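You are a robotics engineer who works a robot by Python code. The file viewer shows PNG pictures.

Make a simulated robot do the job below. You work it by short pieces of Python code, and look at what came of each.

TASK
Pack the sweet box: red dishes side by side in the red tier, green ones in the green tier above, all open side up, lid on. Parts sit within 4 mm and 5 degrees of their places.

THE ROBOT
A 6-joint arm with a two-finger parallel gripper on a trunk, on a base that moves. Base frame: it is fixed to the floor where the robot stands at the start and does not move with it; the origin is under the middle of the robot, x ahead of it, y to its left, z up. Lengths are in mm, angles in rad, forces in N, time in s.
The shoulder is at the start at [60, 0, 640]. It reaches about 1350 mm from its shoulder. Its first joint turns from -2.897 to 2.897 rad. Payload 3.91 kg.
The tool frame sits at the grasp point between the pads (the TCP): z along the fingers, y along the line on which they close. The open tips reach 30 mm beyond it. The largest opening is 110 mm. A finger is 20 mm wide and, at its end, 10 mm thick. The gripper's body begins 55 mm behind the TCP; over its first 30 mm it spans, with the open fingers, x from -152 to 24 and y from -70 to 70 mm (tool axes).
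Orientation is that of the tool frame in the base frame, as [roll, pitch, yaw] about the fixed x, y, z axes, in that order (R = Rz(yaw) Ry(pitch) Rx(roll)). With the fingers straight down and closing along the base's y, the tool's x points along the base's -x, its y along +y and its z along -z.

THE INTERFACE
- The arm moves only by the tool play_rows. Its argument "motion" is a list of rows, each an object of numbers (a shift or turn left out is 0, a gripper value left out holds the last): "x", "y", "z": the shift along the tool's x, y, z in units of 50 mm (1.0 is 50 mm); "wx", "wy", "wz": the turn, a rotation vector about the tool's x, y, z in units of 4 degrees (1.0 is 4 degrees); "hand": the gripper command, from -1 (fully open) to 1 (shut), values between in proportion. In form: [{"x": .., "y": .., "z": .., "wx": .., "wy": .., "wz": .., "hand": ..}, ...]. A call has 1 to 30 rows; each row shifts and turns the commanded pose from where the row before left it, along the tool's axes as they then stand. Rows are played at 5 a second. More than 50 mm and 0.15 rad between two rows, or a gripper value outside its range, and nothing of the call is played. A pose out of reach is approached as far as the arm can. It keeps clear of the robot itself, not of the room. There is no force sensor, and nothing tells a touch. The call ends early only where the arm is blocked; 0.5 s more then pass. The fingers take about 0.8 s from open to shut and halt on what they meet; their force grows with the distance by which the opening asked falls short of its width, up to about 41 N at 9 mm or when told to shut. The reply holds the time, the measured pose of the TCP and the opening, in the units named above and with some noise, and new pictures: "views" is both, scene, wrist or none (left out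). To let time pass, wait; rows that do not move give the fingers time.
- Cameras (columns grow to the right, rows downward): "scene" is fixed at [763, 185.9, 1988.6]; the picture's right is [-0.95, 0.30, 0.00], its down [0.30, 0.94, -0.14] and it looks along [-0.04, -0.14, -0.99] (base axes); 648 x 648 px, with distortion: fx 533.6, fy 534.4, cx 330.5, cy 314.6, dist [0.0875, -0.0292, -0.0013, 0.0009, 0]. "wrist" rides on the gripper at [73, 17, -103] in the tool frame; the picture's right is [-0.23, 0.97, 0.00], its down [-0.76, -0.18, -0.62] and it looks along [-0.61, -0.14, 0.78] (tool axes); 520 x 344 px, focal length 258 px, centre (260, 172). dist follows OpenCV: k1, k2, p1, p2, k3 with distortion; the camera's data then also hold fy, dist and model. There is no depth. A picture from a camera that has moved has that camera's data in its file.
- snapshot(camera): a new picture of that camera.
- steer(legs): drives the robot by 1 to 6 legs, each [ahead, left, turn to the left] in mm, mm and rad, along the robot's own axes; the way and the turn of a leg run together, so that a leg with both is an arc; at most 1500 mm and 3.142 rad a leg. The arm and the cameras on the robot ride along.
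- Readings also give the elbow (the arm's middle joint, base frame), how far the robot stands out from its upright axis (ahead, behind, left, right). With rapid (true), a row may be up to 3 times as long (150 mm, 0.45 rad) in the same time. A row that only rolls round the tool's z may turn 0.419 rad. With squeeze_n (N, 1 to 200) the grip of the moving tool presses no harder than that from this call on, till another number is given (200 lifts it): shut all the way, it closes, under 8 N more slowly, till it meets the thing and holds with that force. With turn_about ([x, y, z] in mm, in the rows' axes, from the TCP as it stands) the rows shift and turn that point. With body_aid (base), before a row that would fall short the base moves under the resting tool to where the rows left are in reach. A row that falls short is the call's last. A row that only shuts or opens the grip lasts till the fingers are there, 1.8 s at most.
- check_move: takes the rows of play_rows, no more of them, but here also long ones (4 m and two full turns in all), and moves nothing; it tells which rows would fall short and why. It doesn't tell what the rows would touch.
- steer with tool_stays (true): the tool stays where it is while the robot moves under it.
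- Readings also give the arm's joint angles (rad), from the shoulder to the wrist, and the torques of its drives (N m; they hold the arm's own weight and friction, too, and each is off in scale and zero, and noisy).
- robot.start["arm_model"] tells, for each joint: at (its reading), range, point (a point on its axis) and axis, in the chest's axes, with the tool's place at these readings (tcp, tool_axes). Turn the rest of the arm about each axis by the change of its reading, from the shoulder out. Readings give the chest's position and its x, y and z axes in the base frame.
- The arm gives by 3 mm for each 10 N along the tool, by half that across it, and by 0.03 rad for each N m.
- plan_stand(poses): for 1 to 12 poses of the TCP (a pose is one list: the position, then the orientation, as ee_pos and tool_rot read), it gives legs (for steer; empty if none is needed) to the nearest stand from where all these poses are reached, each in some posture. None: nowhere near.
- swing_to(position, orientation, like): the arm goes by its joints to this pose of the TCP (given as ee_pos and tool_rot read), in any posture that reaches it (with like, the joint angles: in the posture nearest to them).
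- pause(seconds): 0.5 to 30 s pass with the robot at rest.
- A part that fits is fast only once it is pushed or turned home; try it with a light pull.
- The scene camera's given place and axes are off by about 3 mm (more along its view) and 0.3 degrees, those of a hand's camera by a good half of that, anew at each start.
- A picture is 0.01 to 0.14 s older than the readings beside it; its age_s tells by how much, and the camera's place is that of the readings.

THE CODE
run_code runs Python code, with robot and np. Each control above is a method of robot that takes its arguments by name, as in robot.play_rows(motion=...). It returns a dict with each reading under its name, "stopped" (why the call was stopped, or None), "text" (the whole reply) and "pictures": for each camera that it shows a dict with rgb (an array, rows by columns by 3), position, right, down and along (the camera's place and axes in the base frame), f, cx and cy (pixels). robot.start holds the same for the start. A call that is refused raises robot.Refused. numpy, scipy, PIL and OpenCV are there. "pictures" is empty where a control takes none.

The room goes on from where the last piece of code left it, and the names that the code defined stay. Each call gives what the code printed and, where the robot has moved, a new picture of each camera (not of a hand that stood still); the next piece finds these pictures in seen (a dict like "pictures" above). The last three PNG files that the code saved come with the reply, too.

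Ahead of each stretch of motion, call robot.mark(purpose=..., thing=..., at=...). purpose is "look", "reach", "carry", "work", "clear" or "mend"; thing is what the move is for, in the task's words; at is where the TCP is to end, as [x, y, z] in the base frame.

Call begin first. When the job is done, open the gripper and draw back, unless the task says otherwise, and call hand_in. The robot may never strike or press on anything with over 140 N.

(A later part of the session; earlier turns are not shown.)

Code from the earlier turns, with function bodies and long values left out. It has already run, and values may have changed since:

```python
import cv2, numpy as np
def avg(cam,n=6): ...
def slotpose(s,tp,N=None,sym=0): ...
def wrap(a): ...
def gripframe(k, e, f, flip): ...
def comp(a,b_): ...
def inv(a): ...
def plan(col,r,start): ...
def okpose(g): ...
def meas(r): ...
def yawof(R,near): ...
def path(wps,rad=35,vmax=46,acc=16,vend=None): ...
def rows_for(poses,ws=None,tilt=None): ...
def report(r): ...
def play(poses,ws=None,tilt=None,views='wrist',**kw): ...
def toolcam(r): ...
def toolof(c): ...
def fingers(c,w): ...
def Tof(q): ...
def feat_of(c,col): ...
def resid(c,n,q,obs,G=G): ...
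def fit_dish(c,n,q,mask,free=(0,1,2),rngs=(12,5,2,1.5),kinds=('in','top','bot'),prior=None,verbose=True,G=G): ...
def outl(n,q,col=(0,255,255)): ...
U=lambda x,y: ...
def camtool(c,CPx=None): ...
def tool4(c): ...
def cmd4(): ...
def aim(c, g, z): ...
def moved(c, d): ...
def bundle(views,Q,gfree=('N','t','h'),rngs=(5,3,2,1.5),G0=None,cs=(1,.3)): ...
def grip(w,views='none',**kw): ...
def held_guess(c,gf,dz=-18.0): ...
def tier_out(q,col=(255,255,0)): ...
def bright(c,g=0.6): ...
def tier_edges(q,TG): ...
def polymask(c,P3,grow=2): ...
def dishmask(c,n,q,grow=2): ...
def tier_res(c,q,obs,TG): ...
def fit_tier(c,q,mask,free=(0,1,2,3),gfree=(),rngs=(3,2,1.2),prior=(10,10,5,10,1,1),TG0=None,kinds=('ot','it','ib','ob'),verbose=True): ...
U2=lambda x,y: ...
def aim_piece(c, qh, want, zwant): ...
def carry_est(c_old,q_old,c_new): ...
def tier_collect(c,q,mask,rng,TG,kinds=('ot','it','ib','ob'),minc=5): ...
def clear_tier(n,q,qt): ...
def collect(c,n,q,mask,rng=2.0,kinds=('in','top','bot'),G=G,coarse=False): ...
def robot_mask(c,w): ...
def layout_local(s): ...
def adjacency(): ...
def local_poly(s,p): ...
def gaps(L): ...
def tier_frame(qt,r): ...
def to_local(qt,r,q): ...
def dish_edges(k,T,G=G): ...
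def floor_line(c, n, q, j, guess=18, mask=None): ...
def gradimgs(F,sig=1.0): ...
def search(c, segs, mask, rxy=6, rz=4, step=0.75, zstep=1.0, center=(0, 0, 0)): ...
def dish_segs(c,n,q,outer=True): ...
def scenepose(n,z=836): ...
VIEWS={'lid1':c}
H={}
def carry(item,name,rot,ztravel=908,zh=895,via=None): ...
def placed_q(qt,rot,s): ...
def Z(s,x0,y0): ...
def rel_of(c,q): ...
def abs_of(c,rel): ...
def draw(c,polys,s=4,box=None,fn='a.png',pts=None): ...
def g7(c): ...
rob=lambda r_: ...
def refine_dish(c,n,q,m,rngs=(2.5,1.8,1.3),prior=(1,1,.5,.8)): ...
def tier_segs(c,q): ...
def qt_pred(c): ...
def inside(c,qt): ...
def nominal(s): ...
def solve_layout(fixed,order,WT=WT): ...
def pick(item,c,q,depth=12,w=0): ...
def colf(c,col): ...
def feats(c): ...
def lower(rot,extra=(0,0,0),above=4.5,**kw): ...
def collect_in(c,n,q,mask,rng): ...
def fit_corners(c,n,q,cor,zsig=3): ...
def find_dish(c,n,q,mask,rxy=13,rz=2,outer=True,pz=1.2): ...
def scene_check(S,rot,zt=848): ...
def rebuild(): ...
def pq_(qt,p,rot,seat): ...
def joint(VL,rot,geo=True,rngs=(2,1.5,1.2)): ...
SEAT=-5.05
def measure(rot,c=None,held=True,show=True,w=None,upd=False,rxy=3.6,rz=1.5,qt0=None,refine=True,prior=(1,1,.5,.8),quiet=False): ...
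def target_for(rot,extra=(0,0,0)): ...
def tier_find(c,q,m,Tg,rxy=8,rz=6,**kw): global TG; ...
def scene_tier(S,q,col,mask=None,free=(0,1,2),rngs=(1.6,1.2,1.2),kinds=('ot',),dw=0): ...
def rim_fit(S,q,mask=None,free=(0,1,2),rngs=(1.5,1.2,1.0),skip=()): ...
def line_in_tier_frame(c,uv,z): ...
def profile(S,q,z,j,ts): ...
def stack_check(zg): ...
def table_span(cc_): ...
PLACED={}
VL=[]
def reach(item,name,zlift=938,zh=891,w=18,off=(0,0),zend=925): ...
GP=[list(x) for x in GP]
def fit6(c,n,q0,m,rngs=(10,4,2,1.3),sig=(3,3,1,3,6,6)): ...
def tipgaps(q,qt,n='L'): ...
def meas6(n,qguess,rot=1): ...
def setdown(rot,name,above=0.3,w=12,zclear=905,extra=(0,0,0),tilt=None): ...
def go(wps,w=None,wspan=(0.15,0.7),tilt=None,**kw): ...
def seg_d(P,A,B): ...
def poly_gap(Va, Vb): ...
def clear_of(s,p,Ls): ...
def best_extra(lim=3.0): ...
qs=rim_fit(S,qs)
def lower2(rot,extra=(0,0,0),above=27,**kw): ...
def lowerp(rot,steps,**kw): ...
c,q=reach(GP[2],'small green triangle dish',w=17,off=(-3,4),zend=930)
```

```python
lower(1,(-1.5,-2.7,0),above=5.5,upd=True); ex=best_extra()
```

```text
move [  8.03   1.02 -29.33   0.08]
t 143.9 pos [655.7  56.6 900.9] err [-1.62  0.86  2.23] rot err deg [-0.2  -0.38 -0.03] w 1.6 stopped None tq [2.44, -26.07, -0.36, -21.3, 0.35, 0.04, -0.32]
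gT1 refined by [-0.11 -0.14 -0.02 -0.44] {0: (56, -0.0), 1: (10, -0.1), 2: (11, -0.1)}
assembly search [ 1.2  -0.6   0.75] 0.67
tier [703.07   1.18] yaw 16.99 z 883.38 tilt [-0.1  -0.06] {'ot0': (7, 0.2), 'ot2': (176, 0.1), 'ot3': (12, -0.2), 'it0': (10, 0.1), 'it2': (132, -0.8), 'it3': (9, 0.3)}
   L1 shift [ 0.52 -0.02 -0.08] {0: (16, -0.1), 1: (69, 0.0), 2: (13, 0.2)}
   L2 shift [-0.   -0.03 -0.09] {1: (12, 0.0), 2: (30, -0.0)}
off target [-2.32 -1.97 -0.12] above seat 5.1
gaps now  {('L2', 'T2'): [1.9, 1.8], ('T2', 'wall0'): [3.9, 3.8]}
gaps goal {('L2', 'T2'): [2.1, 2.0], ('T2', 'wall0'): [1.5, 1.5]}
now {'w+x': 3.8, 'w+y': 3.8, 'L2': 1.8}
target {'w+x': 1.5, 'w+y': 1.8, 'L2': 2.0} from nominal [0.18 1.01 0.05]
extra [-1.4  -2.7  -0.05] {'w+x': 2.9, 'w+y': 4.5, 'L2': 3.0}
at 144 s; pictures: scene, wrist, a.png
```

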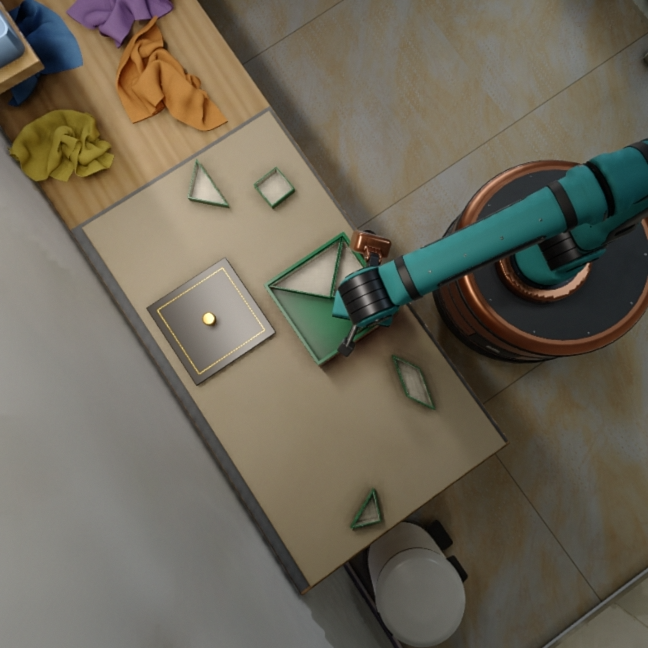

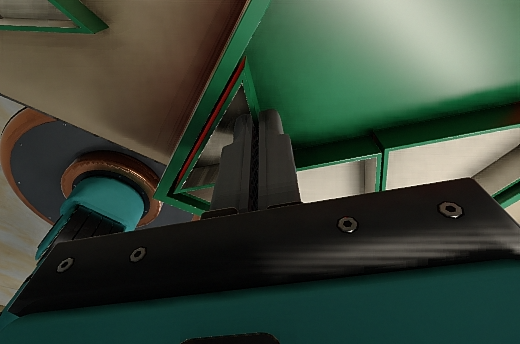

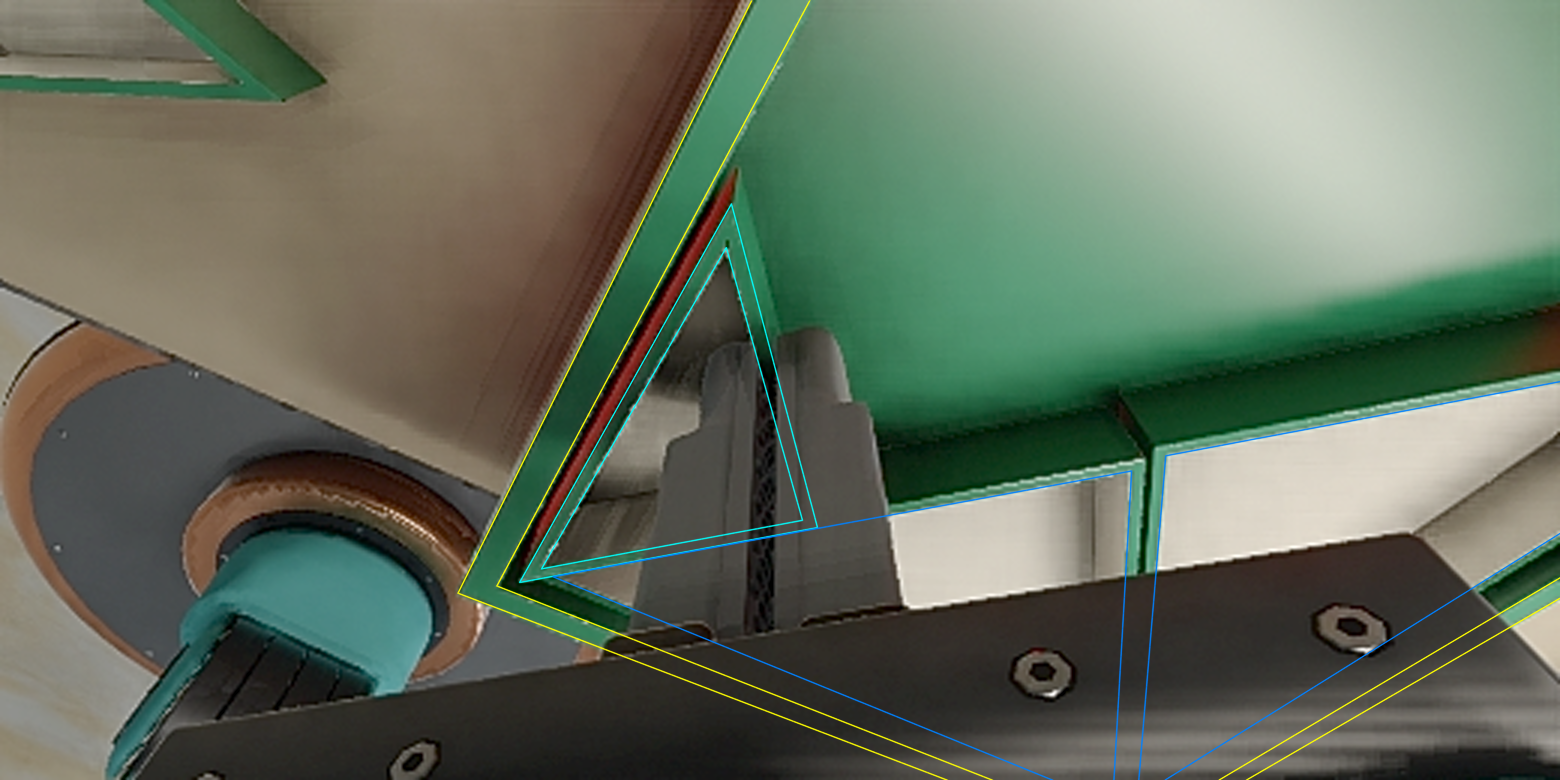

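```python
setdown(1,'small green triangle dish',above=0.4,zclear=938,extra=(0,-0.8,0))
```

```text
move [-1.78  1.92 -4.65  0.12]
t 144.7 pos [651.9  58.2 895.1] err [-3.64  0.55  1.08] rot err deg [-0.25 -0.23 -0.15] w 1.6 stopped None tq [2.67, -25.34, -0.54, -20.87, 0.59, -0.03, -0.46]
t 145.3 pos [652.8  59.  894.9] err [-2.74  1.35  0.88] rot err deg [-0.25 -0.23 -0.15] w 11.5 stopped None tq [2.37, -25.15, -0.74, -21.51, 0.49, 0.08, -0.41]
gT1 refined by [-0.05 -0.84 -0.05 -0.27] {0: (50, 0.0), 1: (7, -0.0), 2: (34, 0.1)}
assembly search [ 0.6 -0.6  1.5] 0.61
tier [702.98   0.5 ] yaw 16.69 z 884.24 tilt [-0.08  0.06] {'ot2': (182, 0.2), 'ot3': (5, 1.0), 'it0': (4, 0.4), 'it2': (39, -0.3)}
   L1 shift [ 0.51 -0.21 -0.02] {0: (10, 0.2), 1: (63, 0.2), 2: (9, 0.2)}
   L2 shift [-0.05  0.1  -0.03] {1: (7, -0.1), 2: (33, 0.0)}
off target [ 0.52 -0.3   0.28] above seat -1.1
gaps now  {('L2', 'T2'): [2.9, 2.5], ('T2', 'wall0'): [0.7, 1.3]}
gaps goal {('L2', 'T2'): [2.3, 2.1], ('T2', 'wall0'): [1.5, 1.6]}
from nominal [0.68 0.7  0.32]
at 145 s; pictures: scene, wrist, a.png
```

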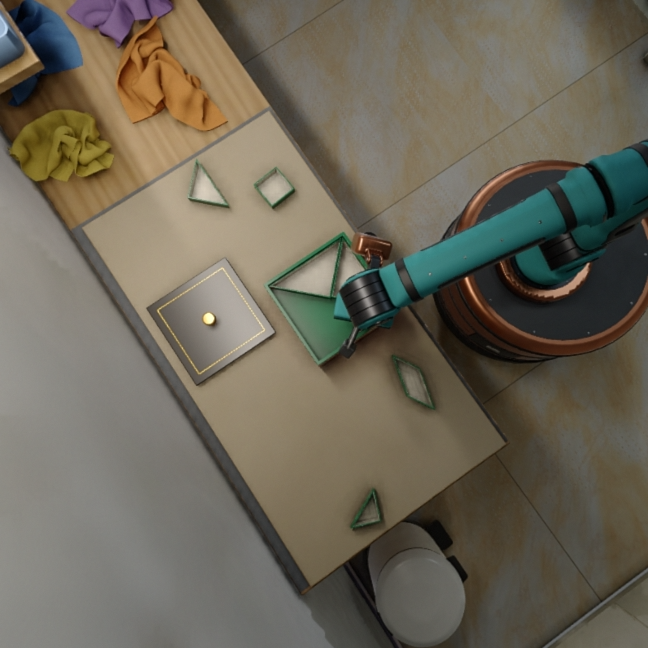

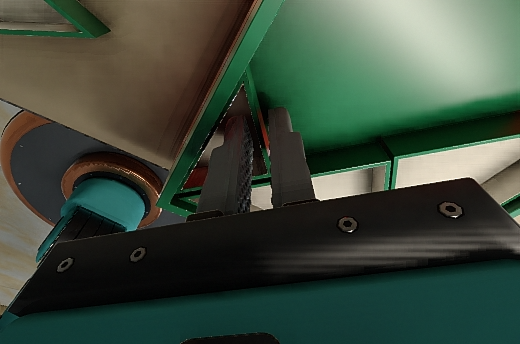

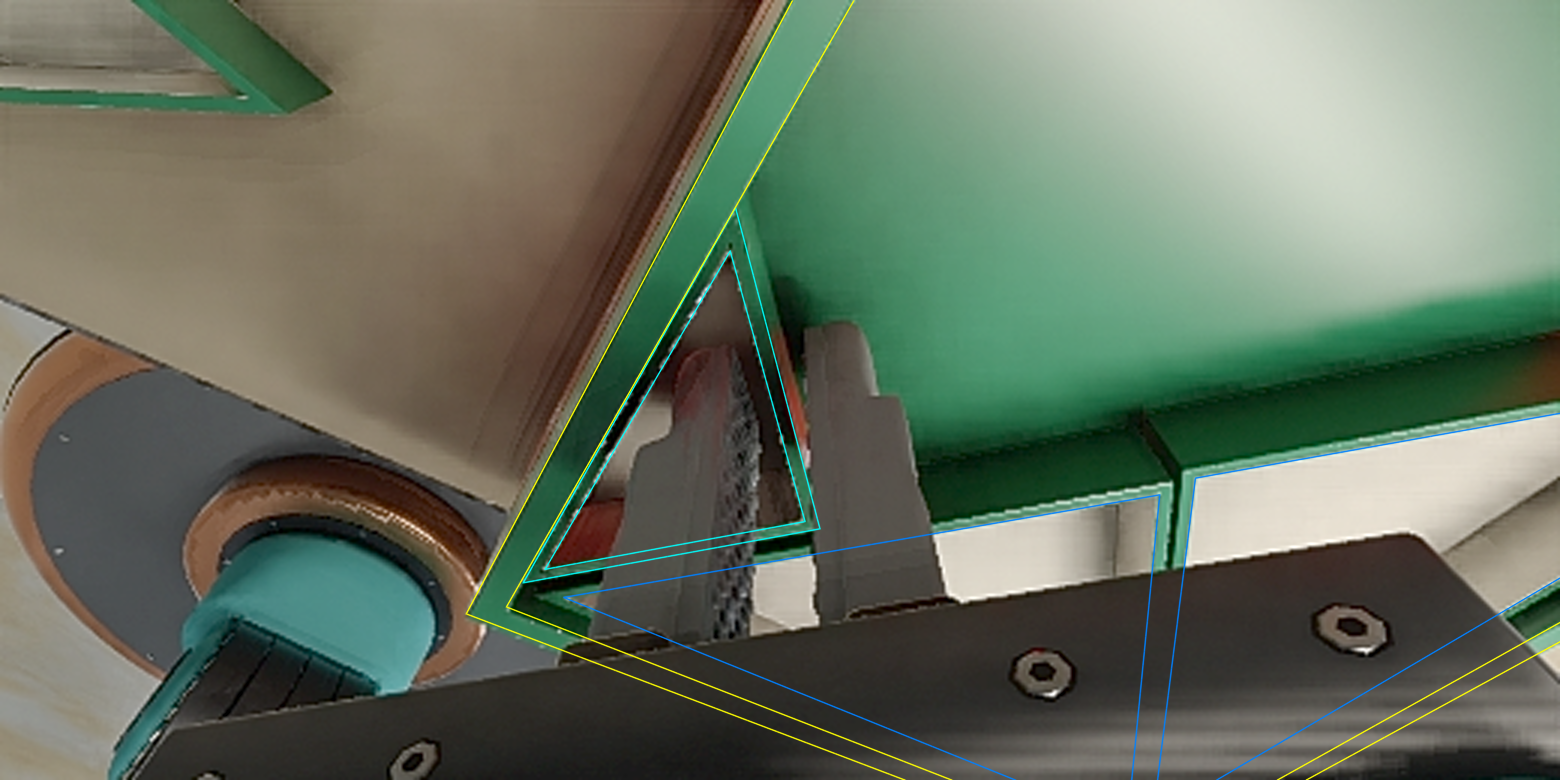

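```python
c,q=reach(GP[3],'green parallelogram dish',w=18,off=(-3,1))
S=avg('scene',6)[0]; qs=rim_fit(S,qs)
draw(bright(S,.7),sum([outl(PLACED[k][0],placed_q(qs,1,k))[:1] for k in PLACED],[])+tier_out(qs)[:2],8,(260,225,410,370),'b.png')
```

```text
t 147.6 pos [558.9 233.2 892.9] err [-3.28  2.03  1.9 ] rot err deg [-0.06  0.15 -0.32] w 17.7 stopped None tq [3.1, -21.79, -0.58, -20.12, 0.53, 0.01, -0.41]
search [0. 3. 2.] 0.57
gP refined by [ 0.12 -0.59  0.34  0.04] {0: (49, -0.0), 2: (52, -0.0), 3: (50, -0.0)}
gP [584.33 223.  ] yaw -88.41 z 838.04
vs scene [-2.88  3.41] 0.3400021677875282
[703.27  -2.26] yaw 16.71 z 882.5 [0. 0.] {'ot0': (64, 0.0), 'ot1': (65, -0.28), 'ot2': (64, 0.13), 'ot3': (64, 0.03), 'it0': (60, 0.13), 'it1': (61, 0.22), 'it2': (35, -0.0), 'it3': (49, -0.1)}
at 148 s; pictures: scene, wrist, a.png, b.png
```

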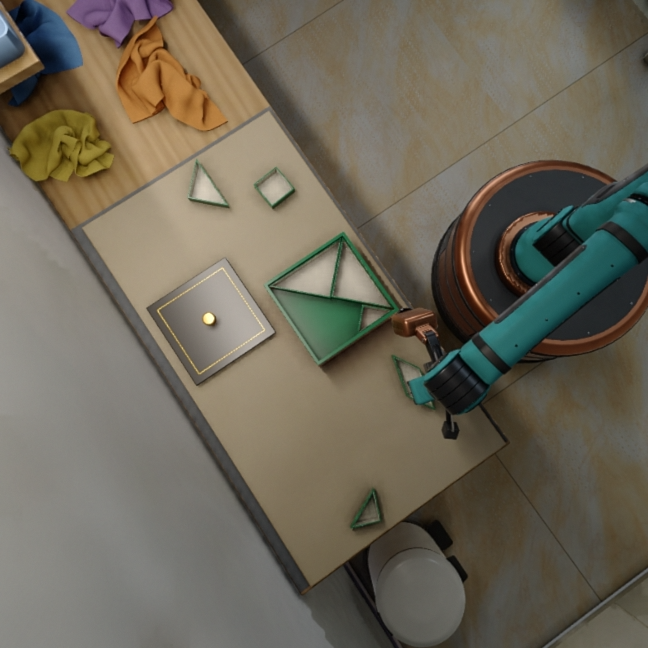

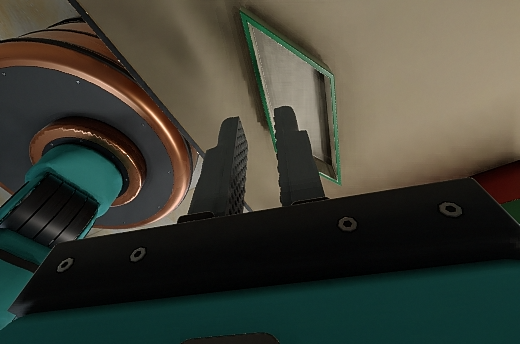

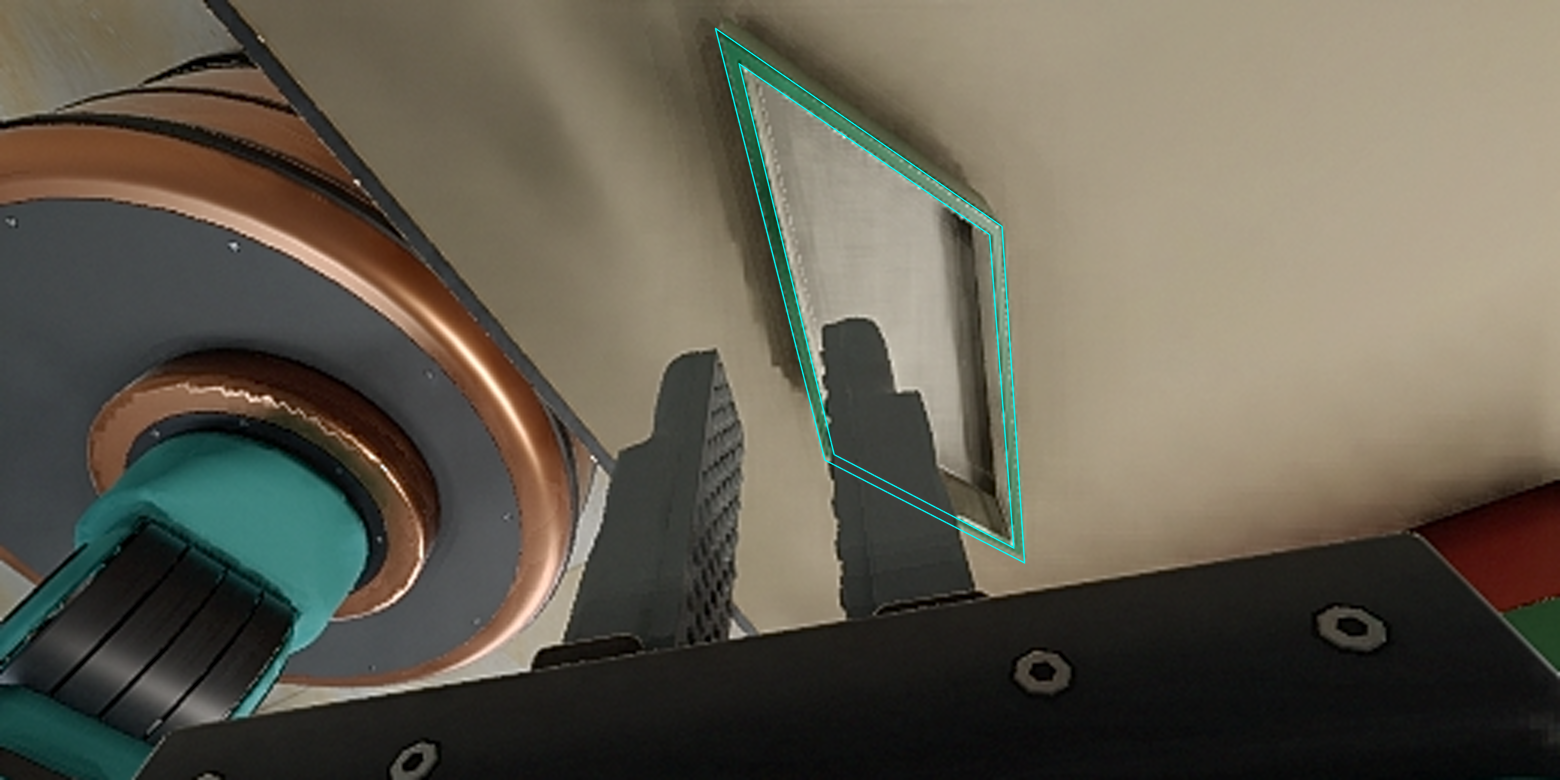

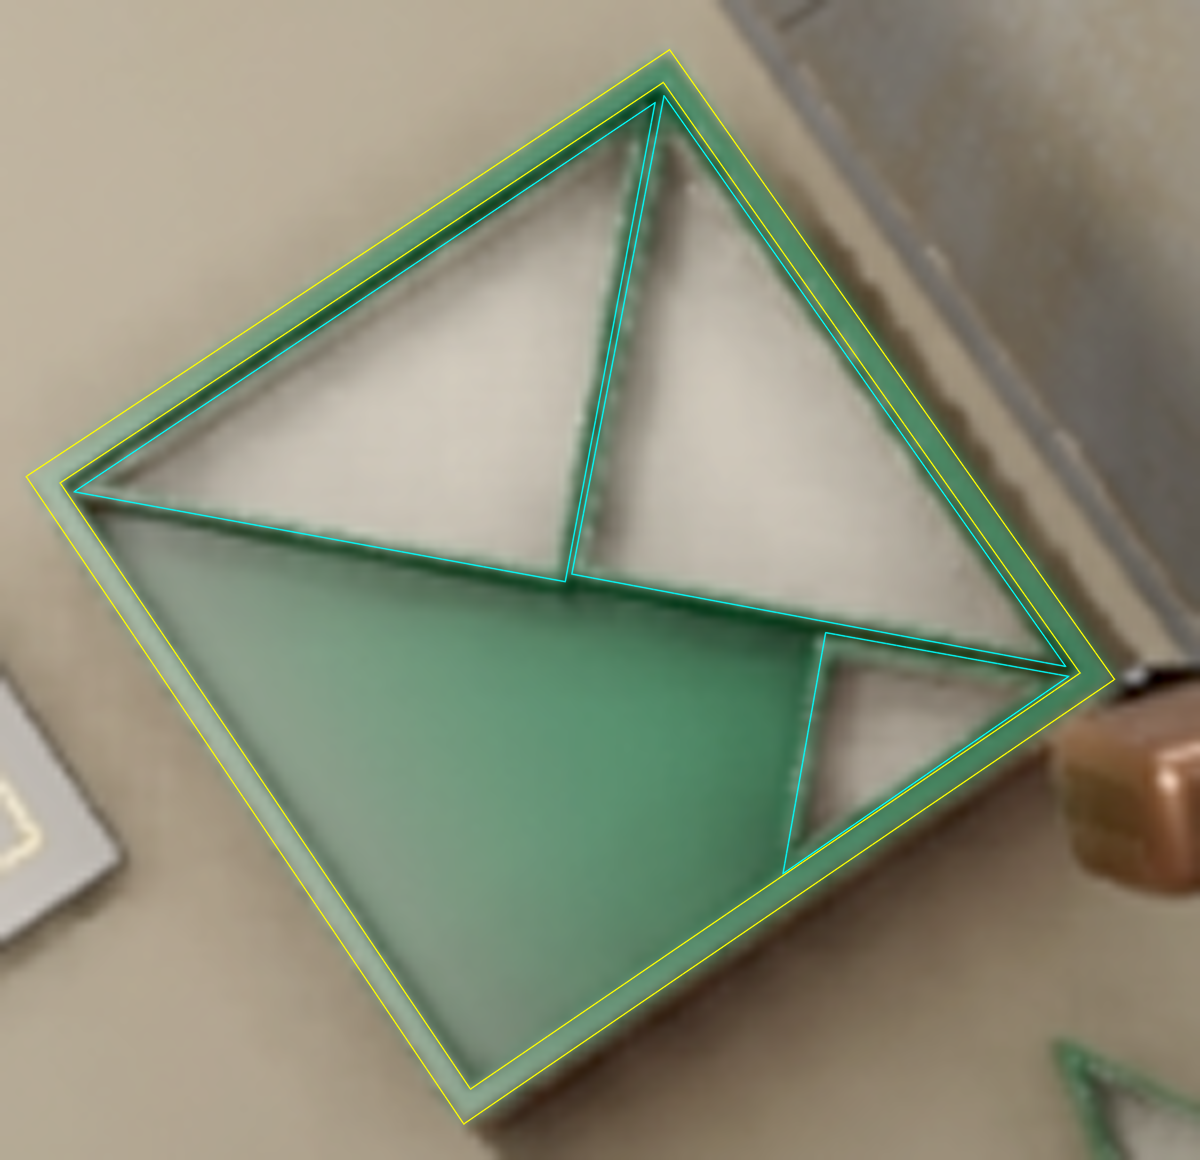

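```python
q,ob=refine_dish(c,'gP',np.r_[q[:3],837],robot_mask(c,18),prior=(3,3,2,.5)); print(q)
pick(GP[3],c,q)
carry(GP[3],'green parallelogram dish',1,ztravel=947,zh=928)
measure(1,upd=True); ex=best_extra()
```

```text
gP refined by [ 0.02 -0.03  0.04  0.73] {0: (49, 0.1), 2: (51, -0.0), 3: (50, 0.1)}
[584.36 222.97  -1.54 837.73   0.     0.  ]
corr [  3.18  -1.26 -38.44   0.6 ]
t 148.8 pos [565.3 231.8 852.9] err [-0.05  1.9   0.34] rot err deg [-0.22 -0.21 -0.  ] w 17.7 stopped None tq [3.1, -22.23, -0.45, -20.44, 0.35, -0.07, -0.26]
search [ 1. -1.  0.] 0.52
gP refined by [-0.54  0.23  0.01 -1.19] {0: (78, -0.0), 2: (37, -0.1), 3: (62, 0.0)}
gP [584.81 222.2 ] yaw -88.36 z 836.55
pre rel [-11.07 -20.18  -3.15 -17.54] [-11.05 -21.8   -3.14]
t 149.4 pos [565.  231.8 852.7] err [-0.35  1.9   0.14] rot err deg [-0.22 -0.21 -0.  ] w 1.9 stopped None tq [3.27, -22.29, -0.37, -20.39, 0.42, 0.13, -0.39]
t 152.4 pos [748.8   5.6 928.6] err [-2.6   2.41  0.6 ] rot err deg [ 0.12  0.   -0.25] w 1.9 stopped None tq [2.38, -35.29, 0.05, -21.76, 0.47, -0.21, -0.23]
gP refined by [-0.52 -0.01  0.1  -0.43] {0: (30, -0.1), 2: (44, -0.1), 3: (62, 0.1)}
assembly search [ 0.6 -1.2  0. ] 0.64
tier [701.    1.3] yaw 16.96 z 882.16 tilt [0.   0.29] {'ot1': (145, -0.6), 'ot3': (118, 0.4), 'it1': (45, -0.1), 'it3': (124, -0.1)}
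   L1 shift [-0.08 -0.02  0.06] {0: (26, -0.2), 1: (13, -0.3), 2: (58, -0.1)}
   L2 shift [-0.16 -0.14  0.26] {0: (120, 0.2), 1: (58, 0.1), 2: (108, 0.1)}
   T2 shift [ 0.24 -0.93  0.01] {1: (38, -0.1), 2: (24, 0.1)}
off target [ 1.82  2.67 -0.2 ] above seat 35.6
gaps now  {('L1', 'P'): [0.3, 0.7], ('P', 'wall0'): [4.1, 3.9]}
gaps goal {('L1', 'P'): [1.1, 1.3], ('P', 'wall0'): [1.2, 1.3]}
now {'w-x': 5.5, 'w-y': 3.9, 'L1': 0.3}
target {'w-x': 3.8, 'w-y': 1.2, 'L1': 1.1} from nominal [ 0.91 -0.44  0.07]
extra [ 2.82  1.11 -0.01] {'w-x': 6.6, 'w-y': 2.3, 'L1': 2.3}
at 152 s; pictures: scene, wrist, a.png
```

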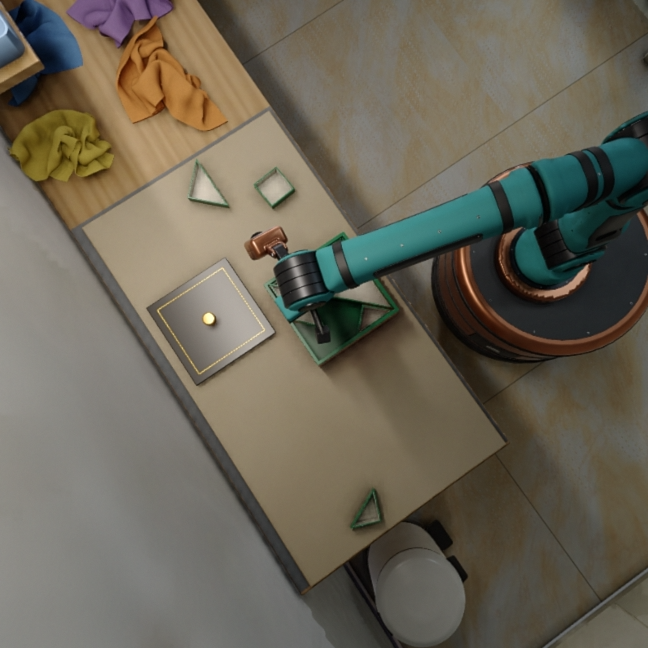

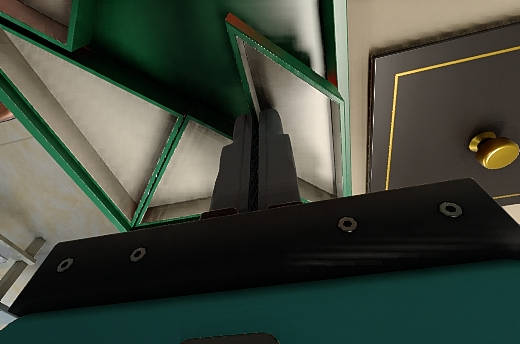

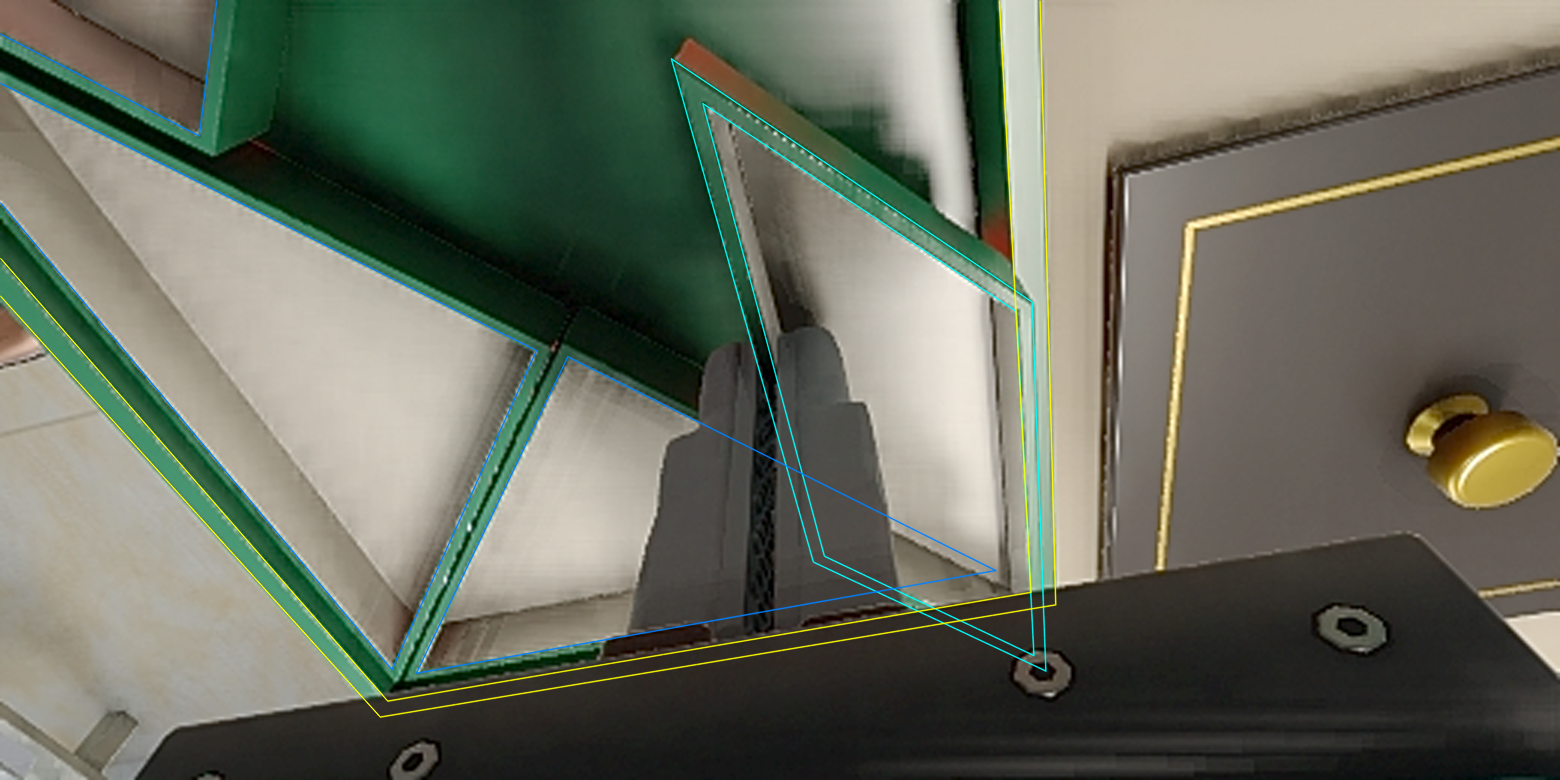

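```python
VIEWS['lid4']=H['c']
print({k:((PLACED[k][1]-nominal(k))*[1,1,57.3]).round(2) for k in PLACED})
print({k:((H['L'][k]-nominal(k))*[1,1,57.3]).round(2) for k in H['L']})
print({k:v_.round(1).tolist() for k,v_ in gaps(H['L']).items()})
import types
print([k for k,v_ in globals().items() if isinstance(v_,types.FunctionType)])
print(len(VL),[ (x['t'],x['ks']) for x in VL[-4:]])
```

```text
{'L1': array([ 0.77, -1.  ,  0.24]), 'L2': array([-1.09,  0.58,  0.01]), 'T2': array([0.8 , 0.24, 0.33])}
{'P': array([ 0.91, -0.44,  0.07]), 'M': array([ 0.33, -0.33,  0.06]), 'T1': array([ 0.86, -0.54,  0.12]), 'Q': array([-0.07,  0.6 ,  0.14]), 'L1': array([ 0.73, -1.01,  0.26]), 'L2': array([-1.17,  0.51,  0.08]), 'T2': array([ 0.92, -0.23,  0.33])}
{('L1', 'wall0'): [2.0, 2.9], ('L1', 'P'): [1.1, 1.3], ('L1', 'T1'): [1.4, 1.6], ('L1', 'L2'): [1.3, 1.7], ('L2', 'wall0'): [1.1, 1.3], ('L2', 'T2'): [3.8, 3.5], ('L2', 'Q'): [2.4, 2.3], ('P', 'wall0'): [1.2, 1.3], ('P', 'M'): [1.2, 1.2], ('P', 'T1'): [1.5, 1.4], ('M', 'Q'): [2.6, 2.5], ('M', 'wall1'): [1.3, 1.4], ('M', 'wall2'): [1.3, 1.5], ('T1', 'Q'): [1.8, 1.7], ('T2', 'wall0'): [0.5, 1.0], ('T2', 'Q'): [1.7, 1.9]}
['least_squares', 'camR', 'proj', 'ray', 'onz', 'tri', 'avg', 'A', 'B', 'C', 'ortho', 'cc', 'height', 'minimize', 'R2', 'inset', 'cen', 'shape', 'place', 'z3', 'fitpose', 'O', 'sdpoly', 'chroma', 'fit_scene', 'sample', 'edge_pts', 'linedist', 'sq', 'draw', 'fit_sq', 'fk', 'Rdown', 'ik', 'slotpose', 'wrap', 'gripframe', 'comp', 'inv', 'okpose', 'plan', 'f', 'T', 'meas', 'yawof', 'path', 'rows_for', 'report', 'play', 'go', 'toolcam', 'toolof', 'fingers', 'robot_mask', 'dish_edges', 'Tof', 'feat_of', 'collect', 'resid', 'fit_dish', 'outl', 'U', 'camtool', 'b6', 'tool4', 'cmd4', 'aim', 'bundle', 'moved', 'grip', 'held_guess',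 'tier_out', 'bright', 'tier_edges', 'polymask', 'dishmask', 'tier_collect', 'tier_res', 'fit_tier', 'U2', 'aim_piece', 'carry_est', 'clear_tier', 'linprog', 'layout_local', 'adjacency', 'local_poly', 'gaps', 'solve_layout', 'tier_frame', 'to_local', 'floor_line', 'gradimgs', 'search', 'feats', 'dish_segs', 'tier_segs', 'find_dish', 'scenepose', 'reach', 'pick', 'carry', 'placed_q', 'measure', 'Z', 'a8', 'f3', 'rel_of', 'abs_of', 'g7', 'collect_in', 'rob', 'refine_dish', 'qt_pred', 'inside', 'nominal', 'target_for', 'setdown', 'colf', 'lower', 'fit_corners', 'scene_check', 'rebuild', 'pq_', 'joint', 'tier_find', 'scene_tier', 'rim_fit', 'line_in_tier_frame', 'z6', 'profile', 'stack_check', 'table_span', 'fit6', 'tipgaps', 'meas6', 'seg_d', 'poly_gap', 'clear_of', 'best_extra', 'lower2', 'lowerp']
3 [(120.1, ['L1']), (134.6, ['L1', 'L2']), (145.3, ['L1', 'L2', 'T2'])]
at 152 s; pictures: none, as the robot has not moved
```

```python
lower(1,(2.9,1.2,0),above=5.5,upd=True); ex=best_extra()
```

```text
move [  1.08   1.38 -30.11   0.2 ]
t 153.7 pos [750.9   5.5 900. ] err [-1.58  0.93  2.11] rot err deg [ 0.21  0.09 -0.05] w 1.9 stopped None tq [2.56, -34.88, -0.25, -21.66, 0.27, -0.22, -0.31]
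gP refined by [ 0.02  0.    0.08 -0.24] {0: (28, 0.0), 2: (44, -0.1), 3: (62, 0.1)}
assembly search [ 1.2 -1.8  1.5] 0.65
tier [701.05   0.32] yaw 17.00 z 883.33 tilt [-0.1   0.21] {'ot1': (130, 0.2), 'ot3': (79, 0.4), 'it1': (136, -0.1), 'it3': (85, -0.2)}
   L1 shift [-0.07  0.02  0.07] {1: (14, -0.0), 2: (45, 0.0)}
   L2 shift [-0.03 -0.17  0.18] {0: (97, -0.1), 1: (47, 0.0), 2: (103, 0.0)}
   T2 shift [ 0.09 -0.4   0.  ] {1: (11, -0.2), 2: (32, 0.0)}
off target [2.18 0.92 0.38] above seat 5.3
gaps now  {('L1', 'P'): [2.4, 2.2], ('P', 'wall0'): [1.6, 2.4]}
gaps goal {('L1', 'P'): [1.1, 1.3], ('P', 'wall0'): [1.2, 1.3]}
now {'w-x': 6.1, 'w-y': 1.6, 'L1': 2.2}
target {'w-x': 3.8, 'w-y': 1.2, 'L1': 1.1} from nominal [ 0.92 -0.43  0.07]
extra [ 2.82  1.11 -0.01] {'w-x': 6.6, 'w-y': 2.3, 'L1': 2.3}
at 154 s; pictures: scene, wrist, a.png
```

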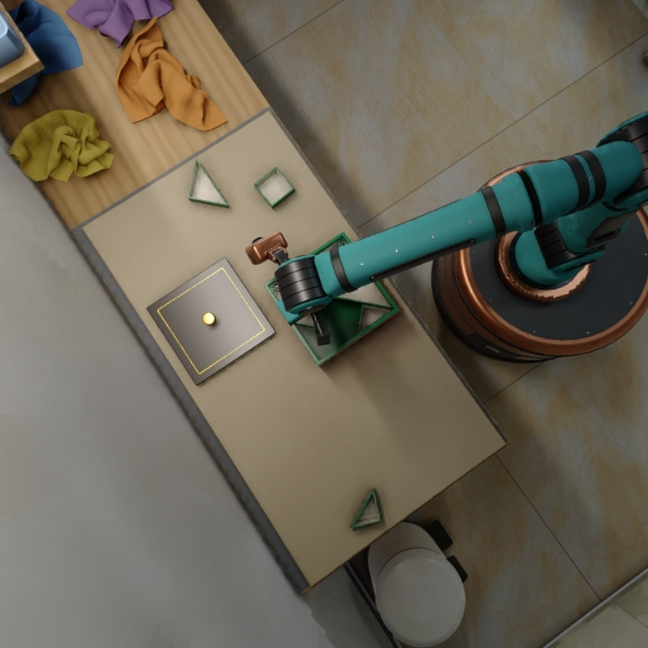

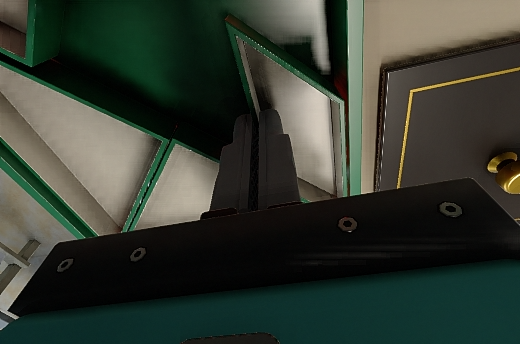

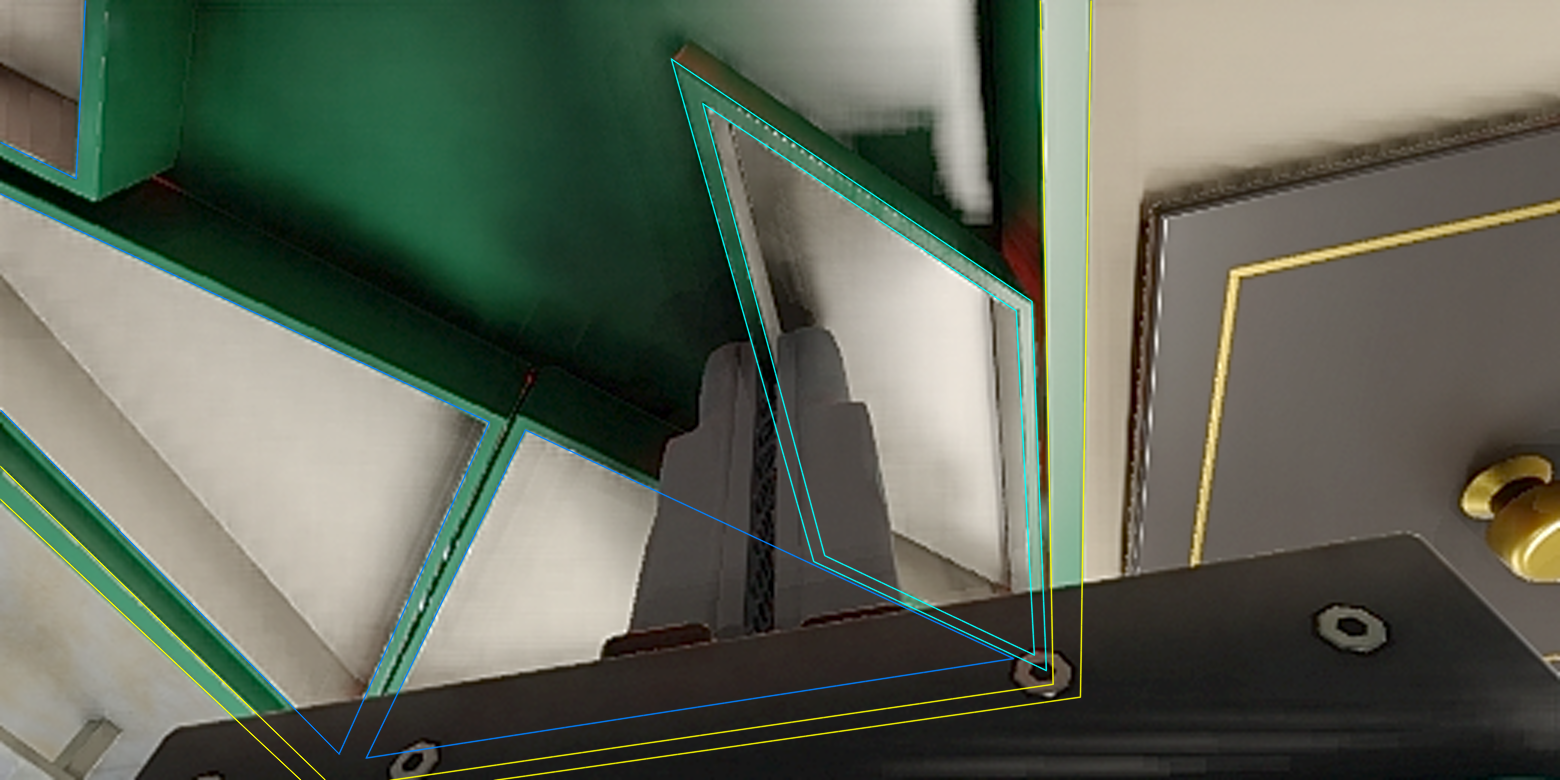

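```python
VIEWS['lid5']=H['c']
setdown(1,'green parallelogram dish',above=0.4,zclear=938,extra=(-0.7,-0.1,0))
```

```text
move [ 1.85 -2.3  -4.87 -0.38]
t 154.4 pos [751.5   4.5 895. ] err [-2.83  2.23  1.97] rot err deg [ 0.01 -0.03 -0.06] w 1.9 stopped None tq [2.08, -34.27, 0.05, -20.61, 0.44, -0.01, -0.29]
t 154.9 pos [751.5   4.1 894.6] err [-2.83  1.83  1.57] rot err deg [-0.03  0.09 -0.29] w 11.9 stopped None tq [3.9, -34.54, -0.05, -21.58, 0.43, -0.03, -0.39]
gP refined by [ 0.02 -0.27 -0.15  2.38] {0: (62, 0.1), 2: (40, 0.0), 3: (63, 0.1)}
assembly search [-1.2 -1.2  0. ] 0.67
tier [699.26   1.2 ] yaw 16.90 z 882.39 tilt [-0.09  0.15] {'ot1': (129, 0.2), 'ot3': (69, 0.4), 'it1': (138, -0.1), 'it3': (75, -0.2)}
   L1 shift [-0.05  0.02 -0.16] {1: (20, -0.0), 2: (42, 0.0)}
   L2 shift [ 0.14 -0.19  0.15] {0: (87, 0.1), 1: (45, 0.0), 2: (100, 0.0)}
   T2 shift [-0.1  -0.1  -0.04] {2: (35, -0.1)}
off target [ 0.09  0.5  -0.21] above seat 1.8
gaps now  {('L1', 'P'): [0.6, 1.0], ('P', 'wall0'): [2.0, 1.7]}
gaps goal {('L1', 'P'): [1.2, 1.3], ('P', 'wall0'): [1.2, 1.3]}
from nominal [ 0.91  0.05 -0.18]
at 155 s; pictures: scene, wrist, a.png
```

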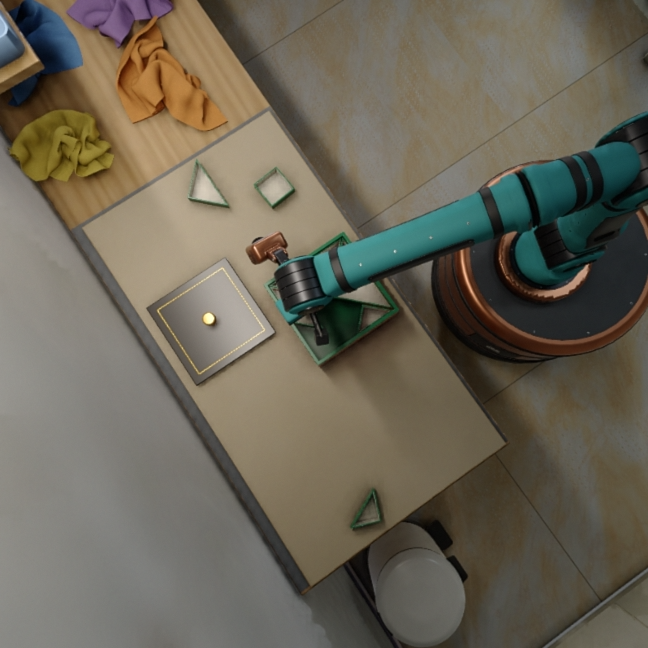

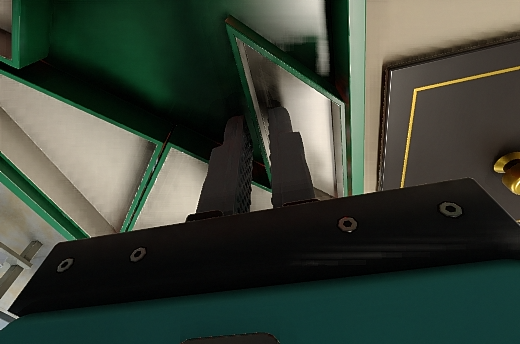

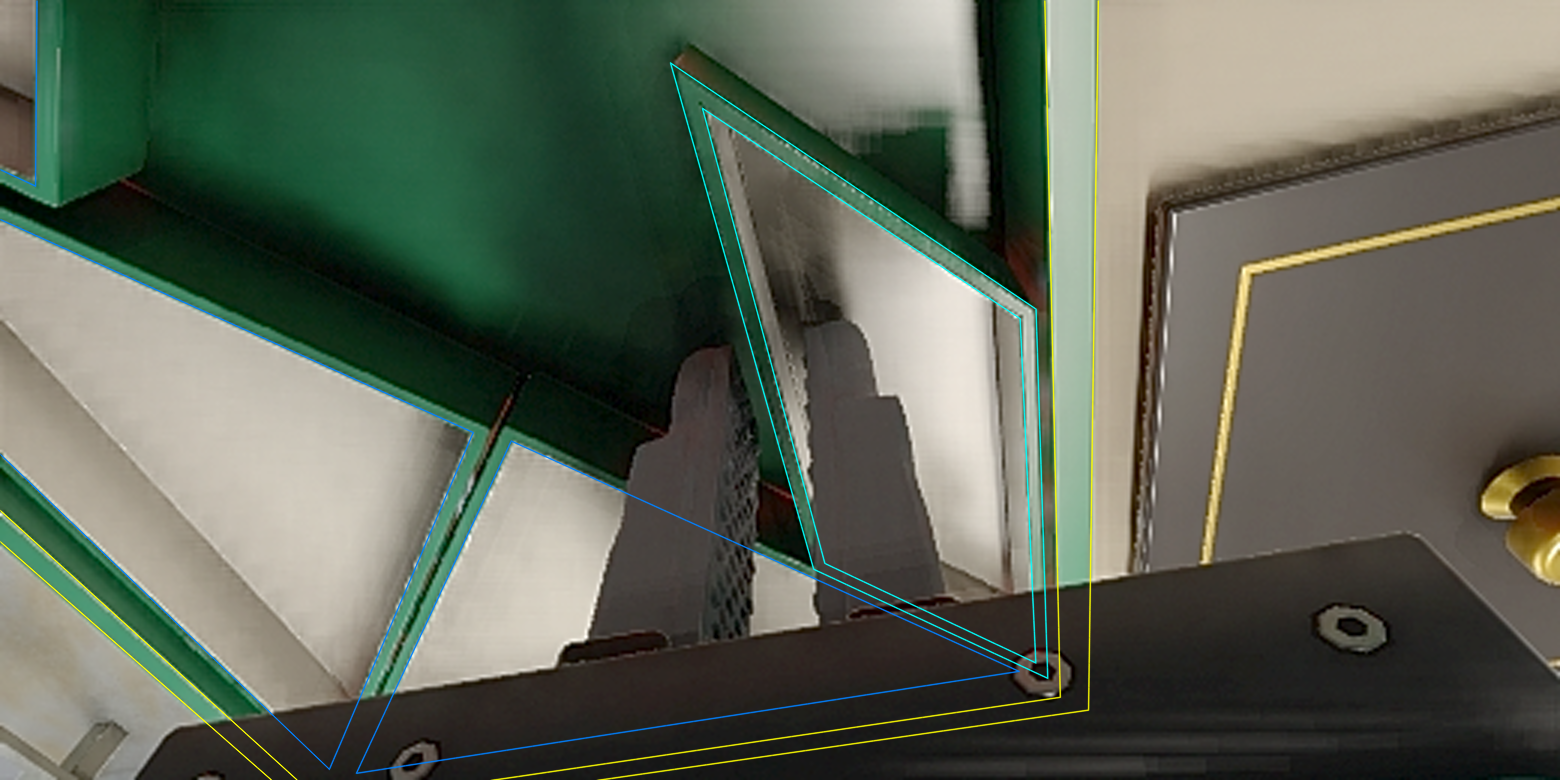

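```python
c=H['c']; q0=H['qh'].copy(); q0[3]=H['qt'][3]+SEAT
qz,ob=refine_dish(c,'gP',q0,robot_mask(c,12),prior=(3,3,1,.3)); now=to_local(H['qt'],1,qz); now[2]=nominal('P')[2]+wrap(now[2]-H['dsym']-nominal('P')[2]); print((now-nominal('P'))*[1,1,57.3]); PLACED['P']=('gP',now)
c,q=reach(GP[4],'medium green triangle dish',w=18,off=(-3,4))
S=avg('scene',6)[0]
draw(bright(S,.7),sum([outl(PLACED[k][0],placed_q(qs,1,k))[:1] for k in PLACED],[])+tier_out(qs)[:2],8,(260,225,410,370),'b.png')
```

```text
gP refined by [ 0.1  -0.01  0.37  0.62] {0: (60, 0.1), 2: (41, 0.1), 3: (62, -0.0)}
[ 0.86 -0.04  0.19]
t 158.6 pos [ 863.5 -313.9  892. ] err [-3.76  2.34  1.  ] rot err deg [ 0.01 -0.03 -0.11] w 17.7 stopped None tq [2.93, -51.7, -0.37, -21.0, 0.35, -0.15, -0.3]
search [ 1.  3. -2.] 0.58
gM refined by [-0.74  1.57  0.18  2.57] {0: (24, 0.1), 1: (21, 0.1), 2: (54, 0.1)}
gM [ 893.23 -326.11] yaw -73.02 z 836.57
vs scene [-2.74  8.57] 0.17828067413939805
at 159 s; pictures: scene, wrist, a.png, b.png
```

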